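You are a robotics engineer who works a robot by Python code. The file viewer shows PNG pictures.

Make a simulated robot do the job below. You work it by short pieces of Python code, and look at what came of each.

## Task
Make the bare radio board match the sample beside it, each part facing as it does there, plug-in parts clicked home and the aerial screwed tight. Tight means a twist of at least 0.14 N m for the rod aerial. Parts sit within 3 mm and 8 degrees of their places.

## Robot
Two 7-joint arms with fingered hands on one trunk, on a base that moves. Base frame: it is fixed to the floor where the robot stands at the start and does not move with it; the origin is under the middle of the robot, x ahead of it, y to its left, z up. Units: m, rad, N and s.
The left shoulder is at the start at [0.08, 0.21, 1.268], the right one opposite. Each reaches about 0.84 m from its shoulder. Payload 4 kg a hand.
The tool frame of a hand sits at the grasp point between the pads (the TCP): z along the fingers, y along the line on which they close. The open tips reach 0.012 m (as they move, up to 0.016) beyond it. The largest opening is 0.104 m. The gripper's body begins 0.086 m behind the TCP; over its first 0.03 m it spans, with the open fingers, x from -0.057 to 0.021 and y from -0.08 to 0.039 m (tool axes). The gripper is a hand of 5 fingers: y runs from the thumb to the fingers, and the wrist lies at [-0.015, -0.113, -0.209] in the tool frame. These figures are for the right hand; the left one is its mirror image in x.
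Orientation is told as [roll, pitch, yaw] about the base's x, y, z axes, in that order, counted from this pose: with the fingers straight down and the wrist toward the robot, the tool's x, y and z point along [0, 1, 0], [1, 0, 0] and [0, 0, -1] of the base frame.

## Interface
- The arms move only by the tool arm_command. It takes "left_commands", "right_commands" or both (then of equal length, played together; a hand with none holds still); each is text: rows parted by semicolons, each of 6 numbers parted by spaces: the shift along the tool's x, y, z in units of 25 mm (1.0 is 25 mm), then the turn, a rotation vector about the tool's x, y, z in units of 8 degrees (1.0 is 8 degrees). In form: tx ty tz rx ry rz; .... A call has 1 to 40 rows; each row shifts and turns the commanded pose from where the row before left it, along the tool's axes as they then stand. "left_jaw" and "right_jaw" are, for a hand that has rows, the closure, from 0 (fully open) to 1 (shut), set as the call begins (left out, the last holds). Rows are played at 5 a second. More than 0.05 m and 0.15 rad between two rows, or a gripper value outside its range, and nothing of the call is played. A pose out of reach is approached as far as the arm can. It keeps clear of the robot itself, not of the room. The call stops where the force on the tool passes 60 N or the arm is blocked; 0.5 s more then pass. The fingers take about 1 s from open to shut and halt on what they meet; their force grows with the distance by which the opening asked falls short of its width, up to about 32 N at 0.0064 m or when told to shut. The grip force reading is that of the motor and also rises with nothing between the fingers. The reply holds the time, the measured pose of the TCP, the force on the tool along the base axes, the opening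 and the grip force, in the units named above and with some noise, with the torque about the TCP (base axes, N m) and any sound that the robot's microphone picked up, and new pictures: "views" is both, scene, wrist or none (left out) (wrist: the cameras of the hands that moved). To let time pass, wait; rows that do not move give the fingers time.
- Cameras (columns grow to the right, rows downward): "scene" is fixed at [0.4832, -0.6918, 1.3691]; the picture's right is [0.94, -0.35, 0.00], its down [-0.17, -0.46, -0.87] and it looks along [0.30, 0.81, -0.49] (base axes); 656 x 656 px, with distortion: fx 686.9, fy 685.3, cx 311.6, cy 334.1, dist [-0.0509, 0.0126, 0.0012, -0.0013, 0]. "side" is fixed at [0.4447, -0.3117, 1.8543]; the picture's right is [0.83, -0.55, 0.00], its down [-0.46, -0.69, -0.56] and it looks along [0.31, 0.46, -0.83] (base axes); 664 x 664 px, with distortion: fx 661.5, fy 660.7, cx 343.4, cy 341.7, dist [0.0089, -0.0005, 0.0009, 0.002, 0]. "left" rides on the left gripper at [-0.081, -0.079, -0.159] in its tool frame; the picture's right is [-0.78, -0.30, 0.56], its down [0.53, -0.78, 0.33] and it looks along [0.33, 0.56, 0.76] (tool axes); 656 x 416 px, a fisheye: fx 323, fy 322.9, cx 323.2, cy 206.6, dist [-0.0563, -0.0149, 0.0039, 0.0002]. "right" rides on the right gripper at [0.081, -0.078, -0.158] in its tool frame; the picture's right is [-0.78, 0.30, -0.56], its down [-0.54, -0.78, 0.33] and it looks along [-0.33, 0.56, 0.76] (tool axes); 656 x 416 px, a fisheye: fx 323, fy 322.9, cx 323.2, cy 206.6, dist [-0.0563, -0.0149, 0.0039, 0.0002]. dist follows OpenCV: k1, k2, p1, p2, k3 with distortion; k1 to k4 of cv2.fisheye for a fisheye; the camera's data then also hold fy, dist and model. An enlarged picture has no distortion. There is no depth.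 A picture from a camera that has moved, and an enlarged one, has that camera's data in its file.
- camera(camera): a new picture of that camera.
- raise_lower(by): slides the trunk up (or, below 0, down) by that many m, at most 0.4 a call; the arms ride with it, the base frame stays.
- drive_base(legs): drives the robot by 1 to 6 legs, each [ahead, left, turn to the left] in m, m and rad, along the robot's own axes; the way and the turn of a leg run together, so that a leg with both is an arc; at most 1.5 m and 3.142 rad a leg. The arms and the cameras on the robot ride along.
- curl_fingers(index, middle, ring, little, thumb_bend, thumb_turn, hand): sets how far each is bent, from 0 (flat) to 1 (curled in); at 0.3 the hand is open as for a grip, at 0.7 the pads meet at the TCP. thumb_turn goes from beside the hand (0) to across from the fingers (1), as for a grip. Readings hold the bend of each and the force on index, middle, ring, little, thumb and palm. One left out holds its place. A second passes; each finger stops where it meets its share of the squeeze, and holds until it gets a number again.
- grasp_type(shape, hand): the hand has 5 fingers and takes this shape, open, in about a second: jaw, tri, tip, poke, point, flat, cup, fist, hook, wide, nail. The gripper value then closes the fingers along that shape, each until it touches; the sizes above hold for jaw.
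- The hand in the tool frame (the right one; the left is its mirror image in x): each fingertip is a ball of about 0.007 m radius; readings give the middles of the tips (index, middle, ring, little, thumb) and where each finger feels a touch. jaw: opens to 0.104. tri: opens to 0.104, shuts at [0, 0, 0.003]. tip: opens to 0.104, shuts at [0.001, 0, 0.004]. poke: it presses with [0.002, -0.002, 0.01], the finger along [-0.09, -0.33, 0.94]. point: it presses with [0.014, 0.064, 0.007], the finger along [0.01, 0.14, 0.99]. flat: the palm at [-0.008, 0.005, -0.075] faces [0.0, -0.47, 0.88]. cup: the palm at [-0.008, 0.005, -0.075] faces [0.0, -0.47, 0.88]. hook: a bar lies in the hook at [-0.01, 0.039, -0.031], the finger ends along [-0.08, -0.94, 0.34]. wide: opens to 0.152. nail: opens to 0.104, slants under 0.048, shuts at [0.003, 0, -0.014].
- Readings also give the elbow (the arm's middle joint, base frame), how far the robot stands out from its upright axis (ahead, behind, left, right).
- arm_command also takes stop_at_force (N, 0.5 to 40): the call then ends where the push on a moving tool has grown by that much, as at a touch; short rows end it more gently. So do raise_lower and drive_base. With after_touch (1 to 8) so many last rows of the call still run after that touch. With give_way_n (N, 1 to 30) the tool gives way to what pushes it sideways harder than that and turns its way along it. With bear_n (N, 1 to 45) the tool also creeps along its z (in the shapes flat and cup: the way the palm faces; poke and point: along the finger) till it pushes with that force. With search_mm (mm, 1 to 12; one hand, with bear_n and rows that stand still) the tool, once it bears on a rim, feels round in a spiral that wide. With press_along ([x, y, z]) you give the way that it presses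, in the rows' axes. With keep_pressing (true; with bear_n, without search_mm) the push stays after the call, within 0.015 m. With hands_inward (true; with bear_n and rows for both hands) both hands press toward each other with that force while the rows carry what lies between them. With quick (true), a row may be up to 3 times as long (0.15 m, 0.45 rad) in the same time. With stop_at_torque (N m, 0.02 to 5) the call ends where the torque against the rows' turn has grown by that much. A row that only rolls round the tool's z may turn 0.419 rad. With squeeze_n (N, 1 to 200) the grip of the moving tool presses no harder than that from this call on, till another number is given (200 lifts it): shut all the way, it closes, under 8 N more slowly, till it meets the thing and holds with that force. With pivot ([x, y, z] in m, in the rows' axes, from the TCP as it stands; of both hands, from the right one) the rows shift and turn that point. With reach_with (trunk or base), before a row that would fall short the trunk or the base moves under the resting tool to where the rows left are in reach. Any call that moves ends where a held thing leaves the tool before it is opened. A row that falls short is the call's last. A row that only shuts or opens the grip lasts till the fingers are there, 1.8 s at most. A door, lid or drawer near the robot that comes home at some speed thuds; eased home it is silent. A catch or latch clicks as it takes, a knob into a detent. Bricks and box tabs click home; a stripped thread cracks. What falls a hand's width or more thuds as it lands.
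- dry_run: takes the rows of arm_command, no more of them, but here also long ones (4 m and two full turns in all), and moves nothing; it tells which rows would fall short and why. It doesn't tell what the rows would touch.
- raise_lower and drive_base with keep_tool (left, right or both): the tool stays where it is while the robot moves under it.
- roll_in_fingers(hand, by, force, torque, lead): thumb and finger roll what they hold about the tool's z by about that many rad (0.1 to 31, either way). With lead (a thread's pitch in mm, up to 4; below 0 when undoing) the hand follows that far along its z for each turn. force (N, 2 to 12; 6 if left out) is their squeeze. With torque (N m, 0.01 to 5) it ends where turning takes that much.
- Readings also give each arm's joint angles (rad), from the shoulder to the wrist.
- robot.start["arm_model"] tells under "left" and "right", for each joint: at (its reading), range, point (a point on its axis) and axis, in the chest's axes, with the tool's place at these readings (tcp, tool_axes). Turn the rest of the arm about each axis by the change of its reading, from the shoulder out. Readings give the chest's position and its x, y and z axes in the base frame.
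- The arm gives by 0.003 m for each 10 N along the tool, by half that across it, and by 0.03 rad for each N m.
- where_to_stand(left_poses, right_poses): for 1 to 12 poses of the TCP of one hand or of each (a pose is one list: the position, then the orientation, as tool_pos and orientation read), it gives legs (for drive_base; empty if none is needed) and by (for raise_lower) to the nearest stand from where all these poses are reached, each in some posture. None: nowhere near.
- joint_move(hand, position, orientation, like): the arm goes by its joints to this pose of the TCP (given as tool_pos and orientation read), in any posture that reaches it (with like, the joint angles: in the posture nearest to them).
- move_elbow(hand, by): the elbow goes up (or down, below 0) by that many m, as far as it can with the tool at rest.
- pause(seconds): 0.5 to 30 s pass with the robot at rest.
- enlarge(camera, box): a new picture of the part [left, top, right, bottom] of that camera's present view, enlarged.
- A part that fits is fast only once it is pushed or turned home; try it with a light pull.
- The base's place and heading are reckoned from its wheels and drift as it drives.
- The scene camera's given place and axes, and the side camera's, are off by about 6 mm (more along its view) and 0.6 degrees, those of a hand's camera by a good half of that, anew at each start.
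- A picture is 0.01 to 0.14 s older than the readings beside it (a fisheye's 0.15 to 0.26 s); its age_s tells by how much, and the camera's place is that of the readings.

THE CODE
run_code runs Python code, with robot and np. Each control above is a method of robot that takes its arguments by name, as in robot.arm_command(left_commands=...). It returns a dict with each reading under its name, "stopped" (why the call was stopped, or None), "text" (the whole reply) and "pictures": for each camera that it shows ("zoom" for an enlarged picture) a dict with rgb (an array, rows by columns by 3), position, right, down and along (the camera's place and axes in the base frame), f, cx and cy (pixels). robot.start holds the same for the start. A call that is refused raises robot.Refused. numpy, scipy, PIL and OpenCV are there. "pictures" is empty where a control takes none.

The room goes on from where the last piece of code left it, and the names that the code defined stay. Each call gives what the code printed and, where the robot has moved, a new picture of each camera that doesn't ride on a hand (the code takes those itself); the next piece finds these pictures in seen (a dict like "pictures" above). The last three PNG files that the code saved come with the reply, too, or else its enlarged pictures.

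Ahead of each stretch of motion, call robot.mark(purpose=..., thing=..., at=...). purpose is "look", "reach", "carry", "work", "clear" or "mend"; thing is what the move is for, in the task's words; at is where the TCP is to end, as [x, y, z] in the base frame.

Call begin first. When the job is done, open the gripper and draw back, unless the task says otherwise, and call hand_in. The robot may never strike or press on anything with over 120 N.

Request:
begin()

```text
The code runs in /workdir/runs/start0.
clock: 0.0
left_tool_pos: [0.4789, 0.2866, 1.0707]
left_orientation: [0.001, 0.001, -0.001]
left_wrist_force: [-0.4, -0.2, -0.1]
left_moment: [0.03, 0.01, 0.0]
left_width: 0.1039
left_grip_force: 0.1
left_shape: jaw
left_bend: [0.3, 0.3, 0.3, 0.3, 0.3, 0.97]
left_finger forces: [0.0, 0.1, 0.0, 0.1, 0.0, 0.1]
left_fingertips: [[-0.0056, 0.0585, 0.0029], [0.0104, 0.0589, 0.0043], [0.0277, 0.0596, 0.0002], [0.0437, 0.0569, -0.0185], [0.0005, -0.0599, 0.0018]]
left_joint angles: [0.351, 0.627, -0.045, 1.977, 0.227, -1.967, -0.148]
left_elbow: [0.2287, 0.2661, 1.0149]
right_tool_pos: [0.4635, -0.1664, 1.0745]
right_orientation: [0.002, 0.002, -0.001]
right_wrist_force: [0.1, 0.2, 0.2]
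right_moment: [0.0, -0.01, 0.0]
right_width: 0.1034
right_grip_force: 0.1
right_shape: jaw
right_bend: [0.3, 0.3, 0.3, 0.3, 0.3, 0.97]
right_finger forces: [0.0, 0.0, 0.0, 0.0, 0.0, 0.1]
right_fingertips: [[0.0053, 0.0582, 0.003], [-0.0114, 0.0589, 0.0035], [-0.0276, 0.0594, -0.0006], [-0.0431, 0.0577, -0.0188], [0.0002, -0.0588, 0.0016]]
right_joint angles: [0.272, 0.642, -0.442, 2.077, 0.169, -2.014, 0.3]
right_elbow: [0.2355, -0.2648, 1.0166]
trunk travel left (down, up): [-0.643, 0.197]
robot x, y, heading: [0.002, 0.0015, -0.001]
stands out: [0.554, 0.27, 0.349, 0.32]
chest position: [0.0037, 0.0006, 1.2685]
chest axes: [[1.0, 0.0, -0.0025], [0.0, 1.0, -0.0002], [0.0025, 0.0002, 1.0]]
at 0 s; pictures: scene, side
```

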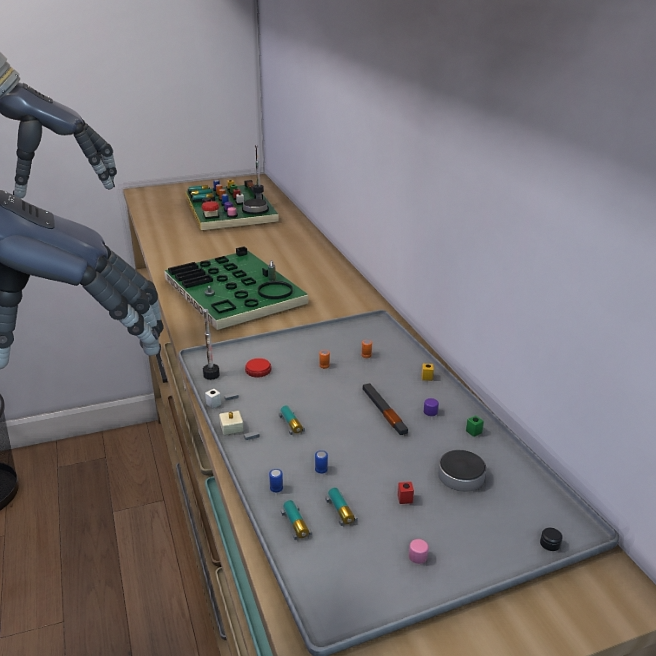

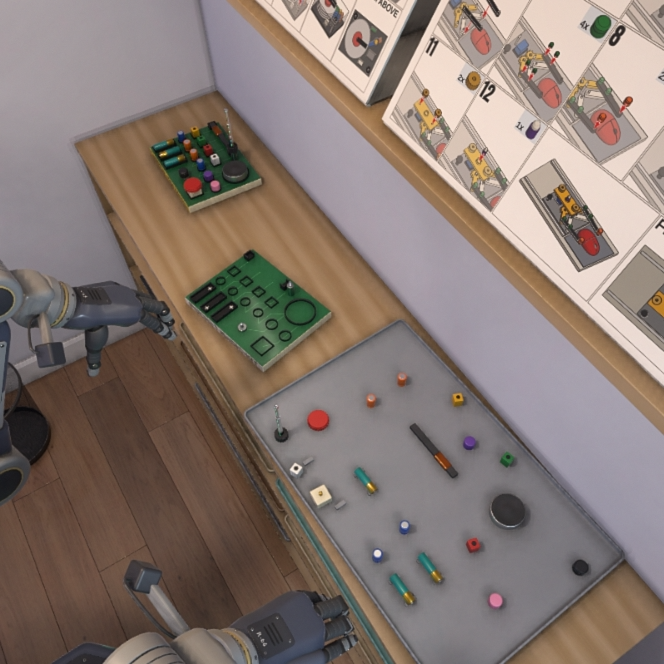

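```python
import cv2, json
from PIL import Image
print(robot.start.keys())
print(robot.start['arm_model'])
def save(p,name):
    Image.fromarray(p['rgb']).save(name)
def show(p):
    print({k:v for k,v in p.items() if k!='rgb'}, p['rgb'].shape)
for k,p in robot.start['pictures'].items(): print(k); show(p)
z1=robot.enlarge(camera='side',box=[140,95,275,230])['pictures']['zoom']; show(z1); save(z1,'z1.png')
z2=robot.enlarge(camera='side',box=[180,230,340,390])['pictures']['zoom']; show(z2); save(z2,'z2.png')
z3=robot.enlarge(camera='scene',box=[175,135,285,245])['pictures']['zoom']; show(z3); save(z3,'z3.png')
```

```text
dict_keys(['stopped', 'text', 'clock', 'left_tool_pos', 'left_orientation', 'left_wrist_force', 'left_moment', 'left_width', 'left_grip_force', 'left_shape', 'left_bend', 'left_finger forces', 'left_fingertips', 'left_joint angles', 'left_elbow', 'right_tool_pos', 'right_orientation', 'right_wrist_force', 'right_moment', 'right_width', 'right_grip_force', 'right_shape', 'right_bend', 'right_finger forces', 'right_fingertips', 'right_joint angles', 'right_elbow', 'trunk travel left (down, up)', 'robot x, y, heading', 'stands out', 'chest position', 'chest axes', 'pictures', 'arm_model'])
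{'left': {'at': [0.35133, 0.62588, -0.04573, 1.97659, 0.22689, -1.96629, -0.14905], 'range': [[-1.8675, 1.8675], [-1.15192, 2.16421], [-2.56563, 2.56563], [0.03491, 2.56563], [-2.86234, 2.86234], [-2.00713, 2.00713], [-3.00197, 3.00197]], 'point': [[0.0767, 0.2097, 0.0703], [0.0769, 0.2097, 0.0003], [0.1266, 0.2279, -0.0725], [0.227, 0.2655, -0.2541], [0.2581, 0.2731, -0.1614], [0.3588, 0.301, 0.0138], [0.4012, 0.301, -0.042]], 'axis': [[-0.0025, -0.0002, 1.0], [0.3442, -0.9389, 0.0006], [-0.552, -0.2018, 0.8091], [0.3092, -0.9506, -0.0262], [-0.4936, -0.1368, -0.8589], [0.1183, -0.9889, 0.0896], [-0.6049, -0.0003, 0.7963]], 'slides': [False, False, False, False, False, False, False], 'tcp': [0.4731, 0.2861, -0.195], 'tool_axes': [[-0.0001, 1.0, 0.0003], [1.0, 0.0001, 0.0039], [0.0039, 0.0003, -1.0]]}, 'right': {'at': [0.27262, 0.6428, -0.44122, 2.07729, 0.16965, -2.01411, 0.29985], 'range': [[-1.8675, 1.8675], [-1.15192, 2.16421], [-2.56563, 2.56563], [0.03491, 2.56563], [-2.86234, 2.86234], [-2.00713, 2.00713], [-3.00197, 3.00197]], 'point': [[0.0767, -0.2103, 0.0702], [0.0769, -0.2103, 0.0002], [0.129, -0.2248, -0.0717], [0.2345, -0.263, -0.2504], [0.2575, -0.2366, -0.1588], [0.3448, -0.1821, 0.0174], [0.3872, -0.1821, -0.0384]], 'axis': [[0.0025, 0.0002, -1.0], [-0.2693, -0.9631, -0.0009], [0.5793, -0.1612, -0.799], [0.085, -0.9629, 0.256], [0.4279, 0.2673, 0.8634], [0.2357, -0.9552, 0.1789], [0.6047, 0.0, -0.7964]], 'slides': [False, False, False, False, False, False, False], 'tcp': [0.459, -0.1671, -0.1915], 'tool_axes': [[-0.0004, 1.0, -0.0003], [1.0, 0.0004, 0.0037], [0.0037, -0.0003, -1.0]]}}
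scene
{'position': array([ 0.4832, -0.6918,  1.3691]), 'right': array([ 0.9366, -0.3504,  0.    ]), 'down': array([-0.1734, -0.4636, -0.8689]), 'along': array([ 0.3045,  0.8138, -0.4949]), 'f': 686.9, 'cx': 311.6, 'cy': 334.1, 'fy': 685.3, 'dist': array([-0.0509,  0.0126,  0.0012, -0.0013,  0.    ]), 'model': 'radial', 'age_s': 0.088} (656, 656, 3)
right
{'position': array([ 0.3867, -0.0846,  1.2347]), 'right': array([ 0.298 , -0.7753,  0.5569]), 'down': array([-0.7761, -0.5364, -0.3315]), 'along': array([ 0.5557, -0.3334, -0.7616]), 'f': 323.0, 'cx': 323.2, 'cy': 206.6, 'fy': 322.9, 'dist': array([-0.0563, -0.0149,  0.0039,  0.0002]), 'model': 'fisheye', 'age_s': 0.175} (416, 656, 3)
left
{'position': array([0.4001, 0.2052, 1.2286]), 'right': array([-0.2975, -0.7764, -0.5554]), 'down': array([-0.7773,  0.5348, -0.3313]), 'along': array([ 0.5543,  0.3332, -0.7627]), 'f': 323.0, 'cx': 323.2, 'cy': 206.6, 'fy': 322.9, 'dist': array([-0.0563, -0.0149,  0.0039,  0.0002]), 'model': 'fisheye', 'age_s': 0.221} (416, 656, 3)
side
{'position': array([ 0.4447, -0.3117,  1.8543]), 'right': array([ 0.8332, -0.553 ,  0.    ]), 'down': array([-0.4594, -0.6922, -0.5567]), 'along': array([ 0.3078,  0.4638, -0.8307]), 'f': 661.5, 'cx': 343.4, 'cy': 341.7, 'fy': 660.7, 'dist': array([ 0.0089, -0.0005,  0.0009,  0.002 ,  0.    ]), 'model': 'radial', 'age_s': 0.055} (664, 664, 3)
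{'position': array([ 0.4447, -0.3117,  1.8543]), 'right': array([ 0.8332, -0.553 ,  0.    ]), 'down': array([-0.4594, -0.6922, -0.5567]), 'along': array([ 0.3078,  0.4638, -0.8307]), 'f': 3247.8, 'cx': 1000.0, 'cy': 1213.1, 'age_s': 0.055} (664, 664, 3)
{'position': array([ 0.4447, -0.3117,  1.8543]), 'right': array([ 0.8332, -0.553 ,  0.    ]), 'down': array([-0.4594, -0.6922, -0.5567]), 'along': array([ 0.3078,  0.4638, -0.8307]), 'f': 2740.5, 'cx': 677.9, 'cy': 463.7, 'age_s': 0.055} (664, 664, 3)
{'position': array([ 0.4832, -0.6918,  1.3691]), 'right': array([ 0.9366, -0.3504,  0.    ]), 'down': array([-0.1734, -0.4636, -0.8689]), 'along': array([ 0.3045,  0.8138, -0.4949]), 'f': 4040.4, 'cx': 810.0, 'cy': 1182.1, 'age_s': 0.088} (656, 656, 3)
at 0 s; pictures: z1.png, z2.png, z3.png
```

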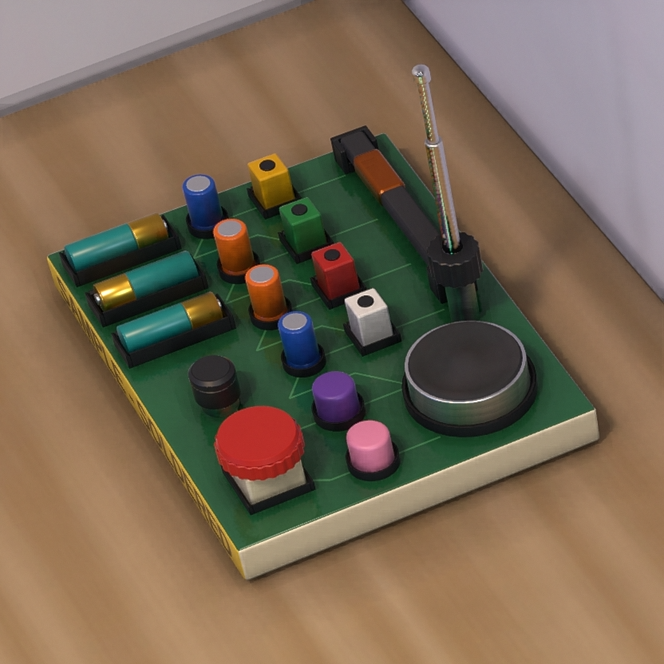

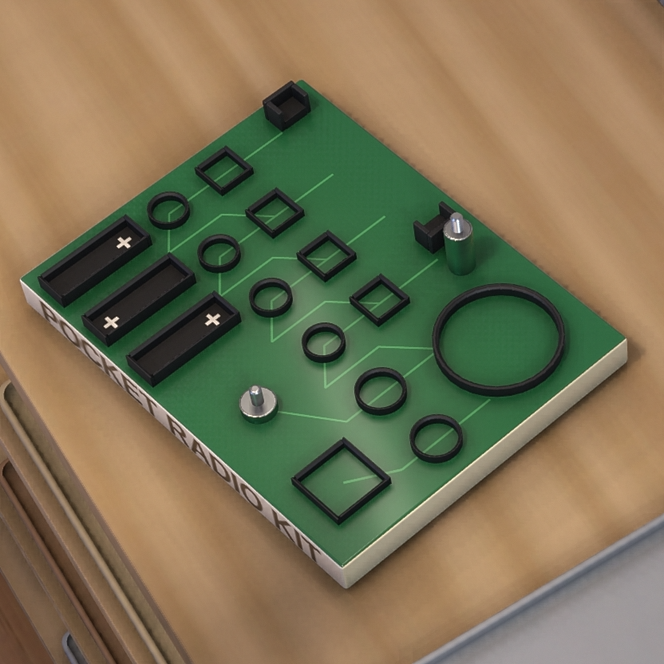

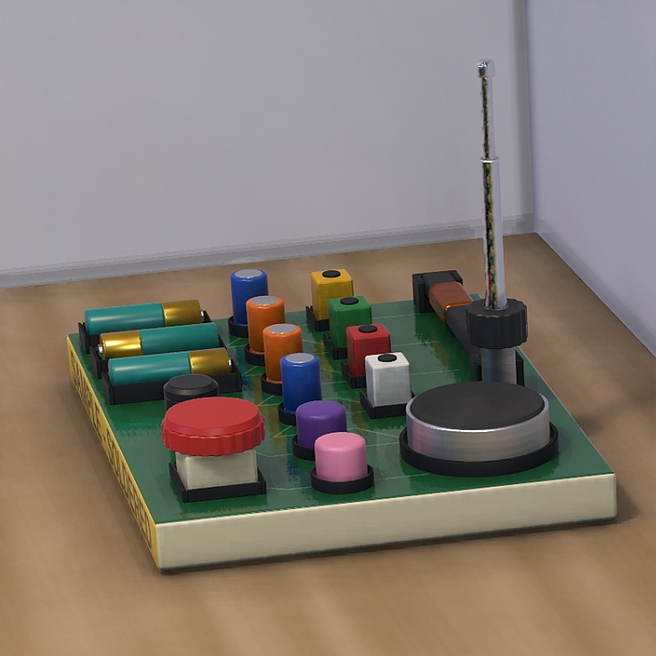

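```python
def Z(cam,box,name=None):
    p=robot.enlarge(camera=cam,box=list(map(int,box)))['pictures']['zoom']
    if name: save(p,name)
    return p
a=Z('side',[240,380,400,540],'z1.png')
b=Z('side',[350,360,550,560],'z2.png')
c=Z('side',[360,500,600,664],'z3.png')
```

```text
at 0 s; pictures: z1.png, z2.png, z3.png
```

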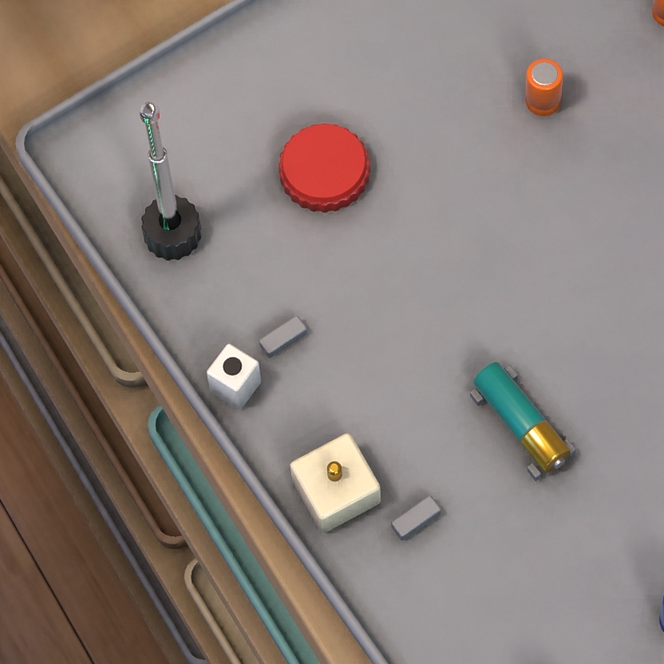

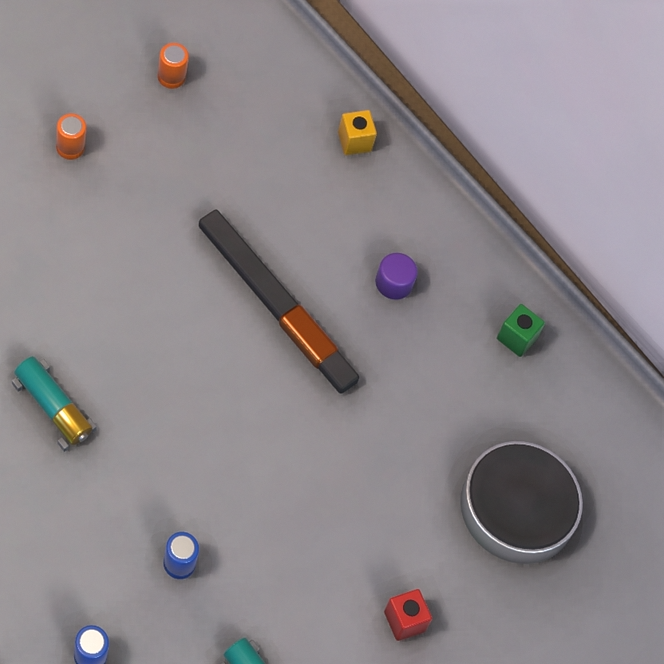

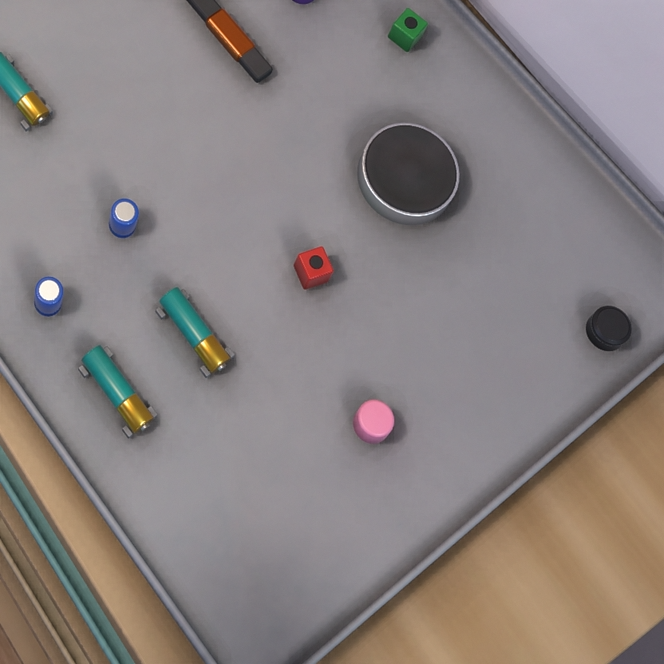

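```python
a2=Z('scene',[180,300,320,450],'z1.png')
b2=Z('scene',[310,330,500,510],'z2.png')
c2=Z('scene',[155,220,315,350],'z3.png')
```

```text
at 0 s; pictures: z1.png, z2.png, z3.png
```

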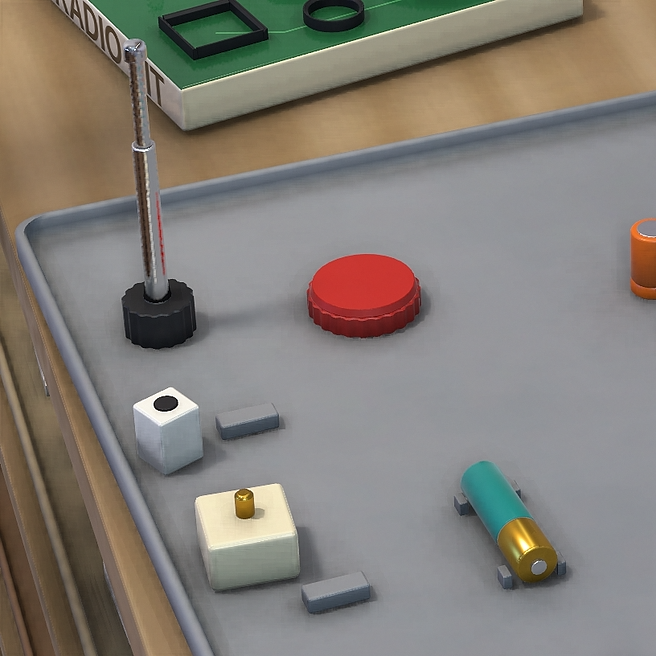

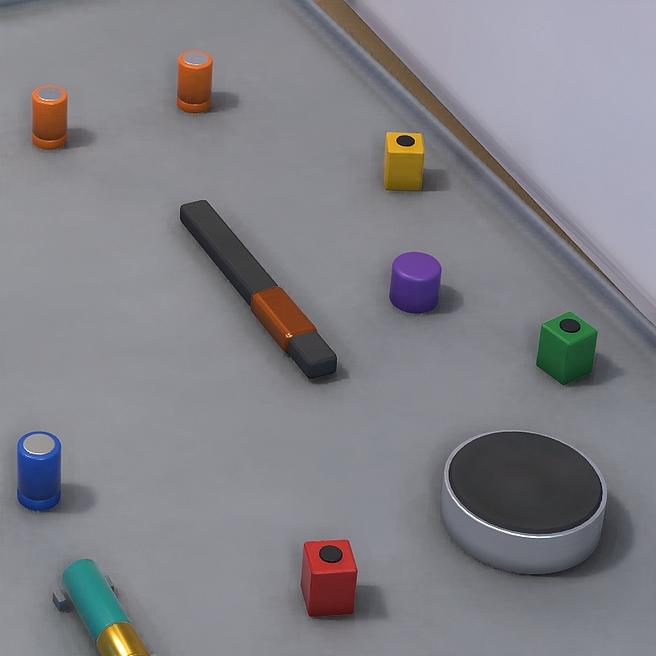

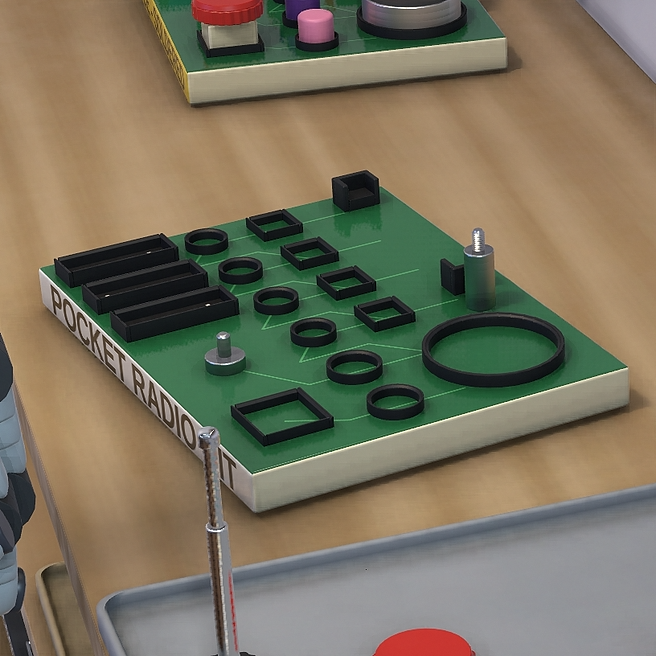

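```python
a=Z('side',[165,115,230,180],'z1.png')
b=Z('side',[175,150,255,215],'z2.png')
c=Z('scene',[205,170,270,225],'z3.png')
```

```text
at 0 s; pictures: z1.png, z2.png, z3.png
```

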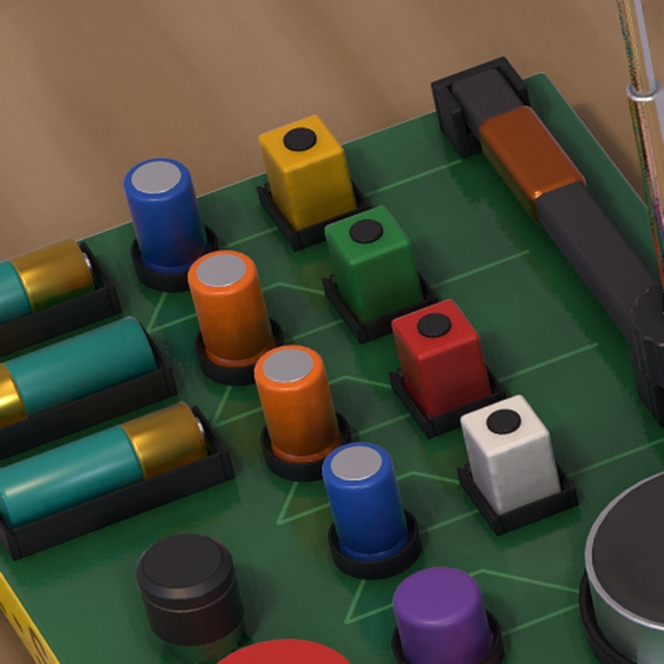

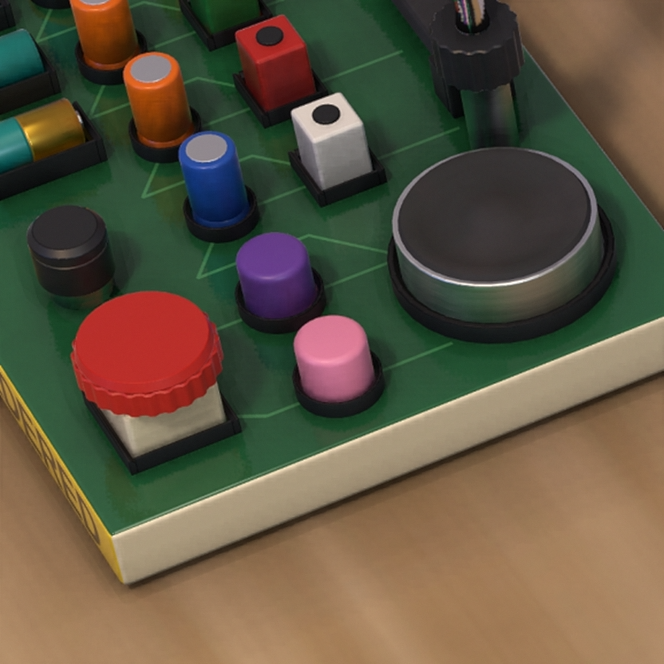

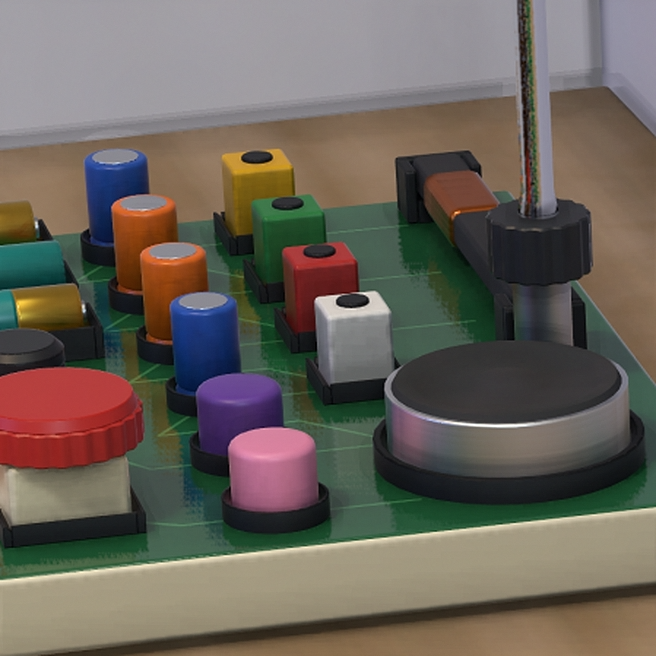

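```python
L0=robot.camera(camera='left')['pictures']['left']; R0=robot.camera(camera='right')['pictures']['right']
save(L0,'z1.png'); save(R0,'z2.png'); show(L0); show(R0)
```

```text
{'position': array([0.4001, 0.2052, 1.2286]), 'right': array([-0.2975, -0.7764, -0.5554]), 'down': array([-0.7773,  0.5348, -0.3313]), 'along': array([ 0.5543,  0.3332, -0.7627]), 'f': 323.0, 'cx': 323.2, 'cy': 206.6, 'fy': 322.9, 'dist': array([-0.0563, -0.0149,  0.0039,  0.0002]), 'model': 'fisheye', 'age_s': 0.221} (416, 656, 3)
{'position': array([ 0.3867, -0.0846,  1.2347]), 'right': array([ 0.298 , -0.7753,  0.5569]), 'down': array([-0.7761, -0.5364, -0.3315]), 'along': array([ 0.5557, -0.3334, -0.7616]), 'f': 323.0, 'cx': 323.2, 'cy': 206.6, 'fy': 322.9, 'dist': array([-0.0563, -0.0149,  0.0039,  0.0002]), 'model': 'fisheye', 'age_s': 0.175} (416, 656, 3)
at 0 s; pictures: z1.png, z2.png
```

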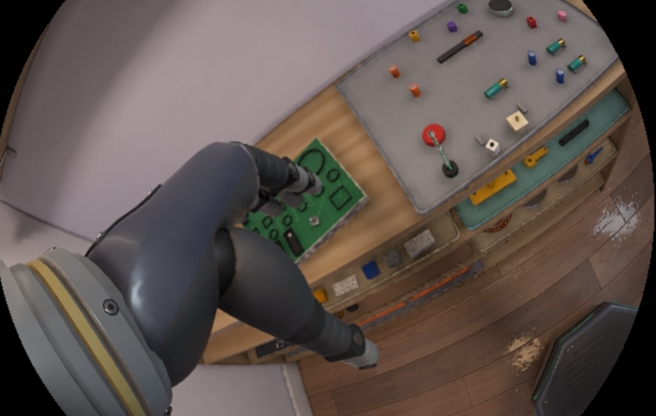

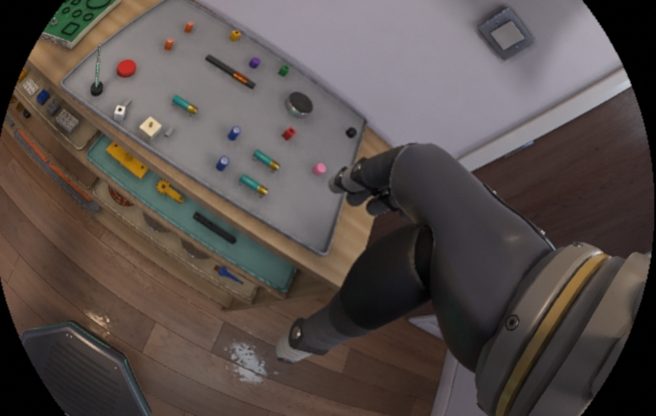

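```python
from scipy.spatial.transform import Rotation as Rot
from scipy.optimize import least_squares
np.set_printoptions(precision=4,suppress=True,linewidth=160)
def camR(p):
    M=np.array([p['right'],p['down'],p['along']],float)
    U,S,Vt=np.linalg.svd(M); return U@Vt
def Kmat(p): return np.array([[p['f'],0,p['cx']],[0,p.get('fy',p['f']),p['cy']],[0,0,1.]])
def norm_xy(p,uv):
    uv=np.array(uv,float).reshape(-1,1,2)
    if p.get('model')=='fisheye': return cv2.fisheye.undistortPoints(uv,Kmat(p),np.array(p['dist'],float)).reshape(-1,2)
    if p.get('model')=='radial': return cv2.undistortPoints(uv,Kmat(p),np.array(p['dist'],float)).reshape(-1,2)
    return (uv.reshape(-1,2)-[p['cx'],p['cy']])/[p['f'],p.get('fy',p['f'])]
def ray(p,uv):
    x=norm_xy(p,uv)[0]; d=camR(p).T@np.array([x[0],x[1],1]); return np.array(p['position'],float),d/np.linalg.norm(d)
def proj(p,X):
    X=np.array(X,float).reshape(-1,3); c=(X-p['position'])@camR(p).T
    if p.get('model')=='fisheye':
        r=np.hypot(c[:,0],c[:,1]); th=np.arctan2(r,c[:,2]); k=p['dist']
        td=th*(1+k[0]*th**2+k[1]*th**4+k[2]*th**6+k[3]*th**8); xy=c[:,:2]*(td/np.maximum(r,1e-9))[:,None]
        return xy*[p['f'],p['fy']]+[p['cx'],p['cy']]
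    if p.get('model')=='radial':
        return cv2.projectPoints(c.reshape(-1,1,3),np.zeros(3),np.zeros(3),Kmat(p),np.array(p['dist'],float))[0].reshape(-1,2)
    return c[:,:2]/c[:,2:]*[p['f'],p.get('fy',p['f'])]+[p['cx'],p['cy']]
def tri(obs):
    A=np.zeros((3,3));b=np.zeros(3);rs=[ray(p,uv) for p,uv in obs]
    for o,d in rs: M=np.eye(3)-np.outer(d,d);A+=M;b+=M@o
    X=np.linalg.solve(A,b)
    return X,[np.linalg.norm(np.cross(X-o,d)) for o,d in rs]
def onz(p,uv,z):
    o,d=ray(p,uv); return o+d*(z-o[2])/d[2]
SC=robot.start['pictures']['scene']; SD=robot.start['pictures']['side']
for n,u,v in [('b0',(301,80),(383,186)),('b1',(627,341),(628,369)),('b2',(343,568),(254,476)),('b3',(20,278),(39,268)),('b2low',(346,588),(256,512)),('post',(457,216),(478,231)),('pot',(256,389),(224,335))]:
    print(n,*tri([(z2,u),(c2,v)]))
for n,u,v in [('s1',(597,408),(615,474)),('s2',(241,549),(157,526)),('s3',(48,254),(67,337)),('aer',(421,73),(486,67))]:
    print(n,*tri([(z1,u),(z3,v)]))
raw={'or1':((371,398),(324,354)),'or2':((402,377),(367,343)),'yel':((458,397),(428,366)),'pur':((469,441),(431,403)),'grn':((508,457),(475,420)),'spk':((508,509),(463,464)),'red':((474,543),(406,485)),'pink':((496,599),(419,545)),'knob':((581,567),(552,534)),'bl1':((405,525),(321,455)),'bl2':((377,553),(276,473)),'wht':((296,468),(213,393)),'tun':((320,493),(231,414)),'dial':((318,419),(258,364)),'aer':((276,406),(206,311))}
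for n,(u,v) in raw.items(): print(n,*tri([(SD,u),(SC,v)]))
```

```text
b0 [0.8035 0.5519 0.8331] [np.float64(0.009165309547922025), np.float64(0.009165309547922032)]
b1 [0.8514 0.3311 0.8276] [np.float64(0.007775532431054667), np.float64(0.0077755324310545704)]
b2 [0.6792 0.2982 0.825 ] [np.float64(0.006647479835183384), np.float64(0.006647479835183265)]
b3 [0.6311 0.5185 0.8313] [np.float64(0.00713974838450297), np.float64(0.007139748384503135)]
b2low [0.6788 0.2983 0.8084] [np.float64(0.006683329238282822), np.float64(0.006683329238282851)]
post [0.81   0.4108 0.8661] [np.float64(0.00774740203741955), np.float64(0.007747402037419613)]
pot [0.6897 0.3912 0.8444] [np.float64(0.00700308022524805), np.float64(0.007003080225247958)]
s1 [0.9226 0.7227 0.8364] [np.float64(0.009686332722977321), np.float64(0.009686332722977116)]
s2 [0.7477 0.7325 0.8354] [np.float64(0.00850019350388239), np.float64(0.008500193503882543)]
s3 [0.7578 0.9525 0.8401] [np.float64(0.0095522485653269), np.float64(0.009552248565326882)]
aer [0.9002 0.8048 0.9738] [np.float64(0.010653270362968743), np.float64(0.010653270362968823)]
or1 [0.8058 0.1339 0.8277] [np.float64(0.006175231180964713), np.float64(0.00617523118096472)]
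or2 [0.8771 0.1368 0.8304] [np.float64(0.007286885762501999), np.float64(0.007286885762501852)]
yel [0.9367 0.0503 0.8264] [np.float64(0.007128902640306758), np.float64(0.007128902640306671)]
pur [ 0.9014 -0.0241  0.8181] [np.float64(0.006838323445242566), np.float64(0.0068383234452428126)]
grn [ 0.9343 -0.0842  0.8226] [np.float64(0.0060810590601615595), np.float64(0.006081059060161686)]
spk [ 0.8757 -0.1514  0.8187] [np.float64(0.006064297847592954), np.float64(0.00606429784759316)]
red [ 0.7928 -0.1634  0.8219] [np.float64(0.005063452670859172), np.float64(0.005063452670859195)]
pink [ 0.7678 -0.2448  0.8146] [np.float64(0.0043261377961888855), np.float64(0.004326137796188638)]
knob [ 0.9092 -0.2819  0.814 ] [np.float64(0.005793124815500532), np.float64(0.005793124815500713)]
bl1 [ 0.719  -0.0815  0.8248] [np.float64(0.004644326263969457), np.float64(0.004644326263969465)]
bl2 [ 0.6574 -0.0925  0.8237] [np.float64(0.0049407037081462615), np.float64(0.004940703708146276)]
wht [0.6262 0.0962 0.8242] [np.float64(0.005210759393490891), np.float64(0.005210759393490994)]
tun [0.6361 0.0367 0.8263] [np.float64(0.005573539530430891), np.float64(0.00557353953043095)]
dial [0.7077 0.1548 0.8192] [np.float64(0.006261172687444729), np.float64(0.0062611726874445585)]
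aer [0.6395 0.1687 0.9151] [np.float64(0.005613059754040917), np.float64(0.005613059754040999)]
at 0 s; pictures: none, as the robot has not moved
```

```python
a=Z('side',[232,242,312,322],'z1.png')
b=Z('scene',[218,240,298,310],'z2.png')
c=Z('side',[183,265,263,345],'z3.png')
```

```text
at 0 s; pictures: z1.png, z2.png, z3.png
```

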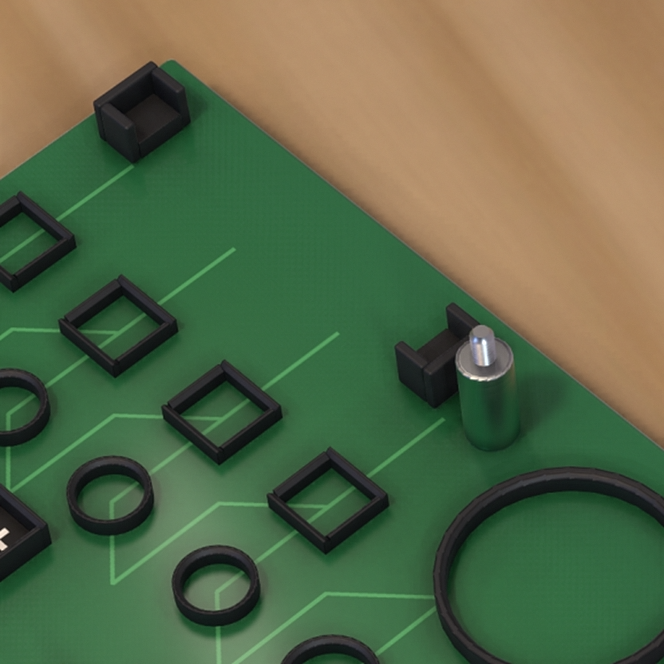

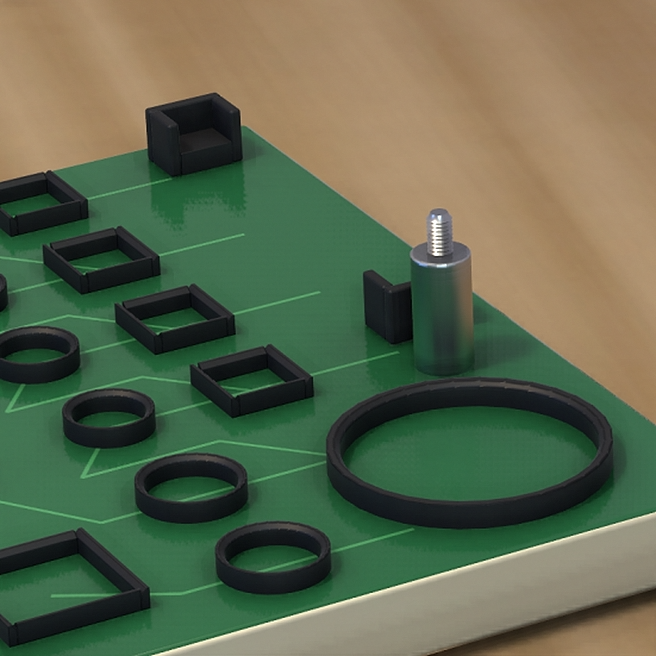

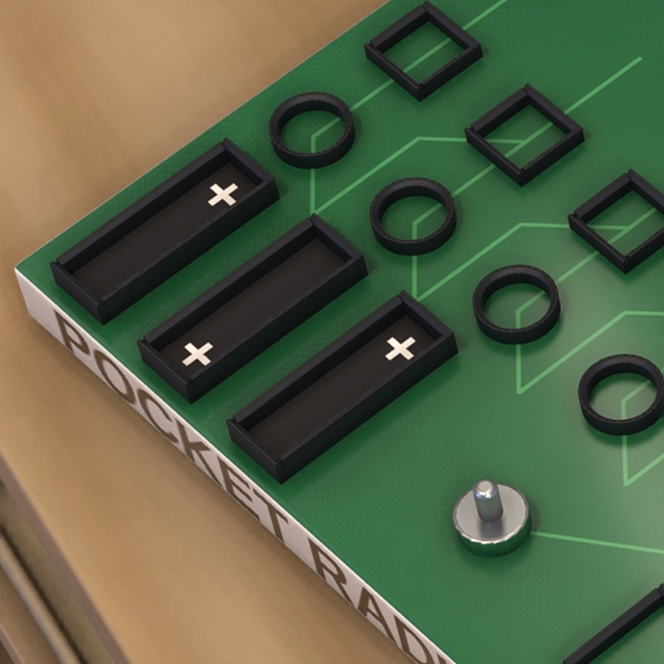

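```python
P0={n:tri([(SD,u),(SC,v)])[0] for n,(u,v) in raw.items()}
for n,u,v in [('bat1',(366,480),(291,418)),('bat2',(430,567),(341,505)),('bat3',(403,589),(296,518)),('ferA',(413,426),(367,388)),('ferB',(454,474),(403,428)),('nut',(281,433),(211,368))]:
    P0[n]=tri([(SD,u),(SC,v)])[0]
CAM0={'side':SD,'scene':SC,'left':L0,'right':R0}
def zoom_at(cam,X,half,base=None):
    p=base or CAM0[cam]
    u,v=proj(p,X)[0]; H,W=p['rgb'].shape[:2]
    u=min(max(u,half),W-half); v=min(max(v,half),H-half)
    return Z(cam,[round(u-half),round(v-half),round(u+half),round(v+half)])
import time
t=time.time()
ZP={}
for n,X in P0.items():
    for cam,h in [('side',36),('scene',40)]:
        ZP[n,cam]=zoom_at(cam,X-[0,0,0.008],h)
print(time.time()-t)
def montage(ims,cols,size,name,labels=None):
    rows=(len(ims)+cols-1)//cols; M=np.zeros((rows*size,cols*size,3),np.uint8)
    for i,im in enumerate(ims):
        s=size/max(im.shape[:2]); r=cv2.resize(im,None,fx=s,fy=s,interpolation=cv2.INTER_AREA if s<1 else cv2.INTER_CUBIC)[:size,:size]
        r=r.copy()
        if labels: cv2.putText(r,str(labels[i]),(3,14),cv2.FONT_HERSHEY_SIMPLEX,0.45,(255,255,0),1)
        M[(i//cols)*size:(i//cols)*size+r.shape[0],(i%cols)*size:(i%cols)*size+r.shape[1]]=r
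    Image.fromarray(M).save(name)
ks=list(P0)
montage([ZP[n,'side']['rgb'] for n in ks],5,260,'z1.png',ks)
montage([ZP[n,'scene']['rgb'] for n in ks],5,260,'z2.png',ks)
zl=Z('left',[330,0,630,220]); zr=Z('right',[50,0,380,260]); show(zl); show(zr)
montage([zl['rgb'],zr['rgb']],2,656,'z3.png')
```

```text
48.08454990386963
{'position': array([0.4001, 0.2052, 1.2286]), 'right': array([-0.2975, -0.7764, -0.5554]), 'down': array([-0.7773,  0.5348, -0.3313]), 'along': array([ 0.5543,  0.3332, -0.7627]), 'f': 296.0, 'cx': 21.0, 'cy': 634.7, 'age_s': 0.221} (656, 656, 3)
{'position': array([ 0.3867, -0.0846,  1.2347]), 'right': array([ 0.298 , -0.7753,  0.5569]), 'down': array([-0.7761, -0.5364, -0.3315]), 'along': array([ 0.5557, -0.3334, -0.7616]), 'f': 274.2, 'cx': 588.0, 'cy': 588.0, 'age_s': 0.175} (656, 656, 3)
at 0 s; pictures: z1.png, z2.png, z3.png
```

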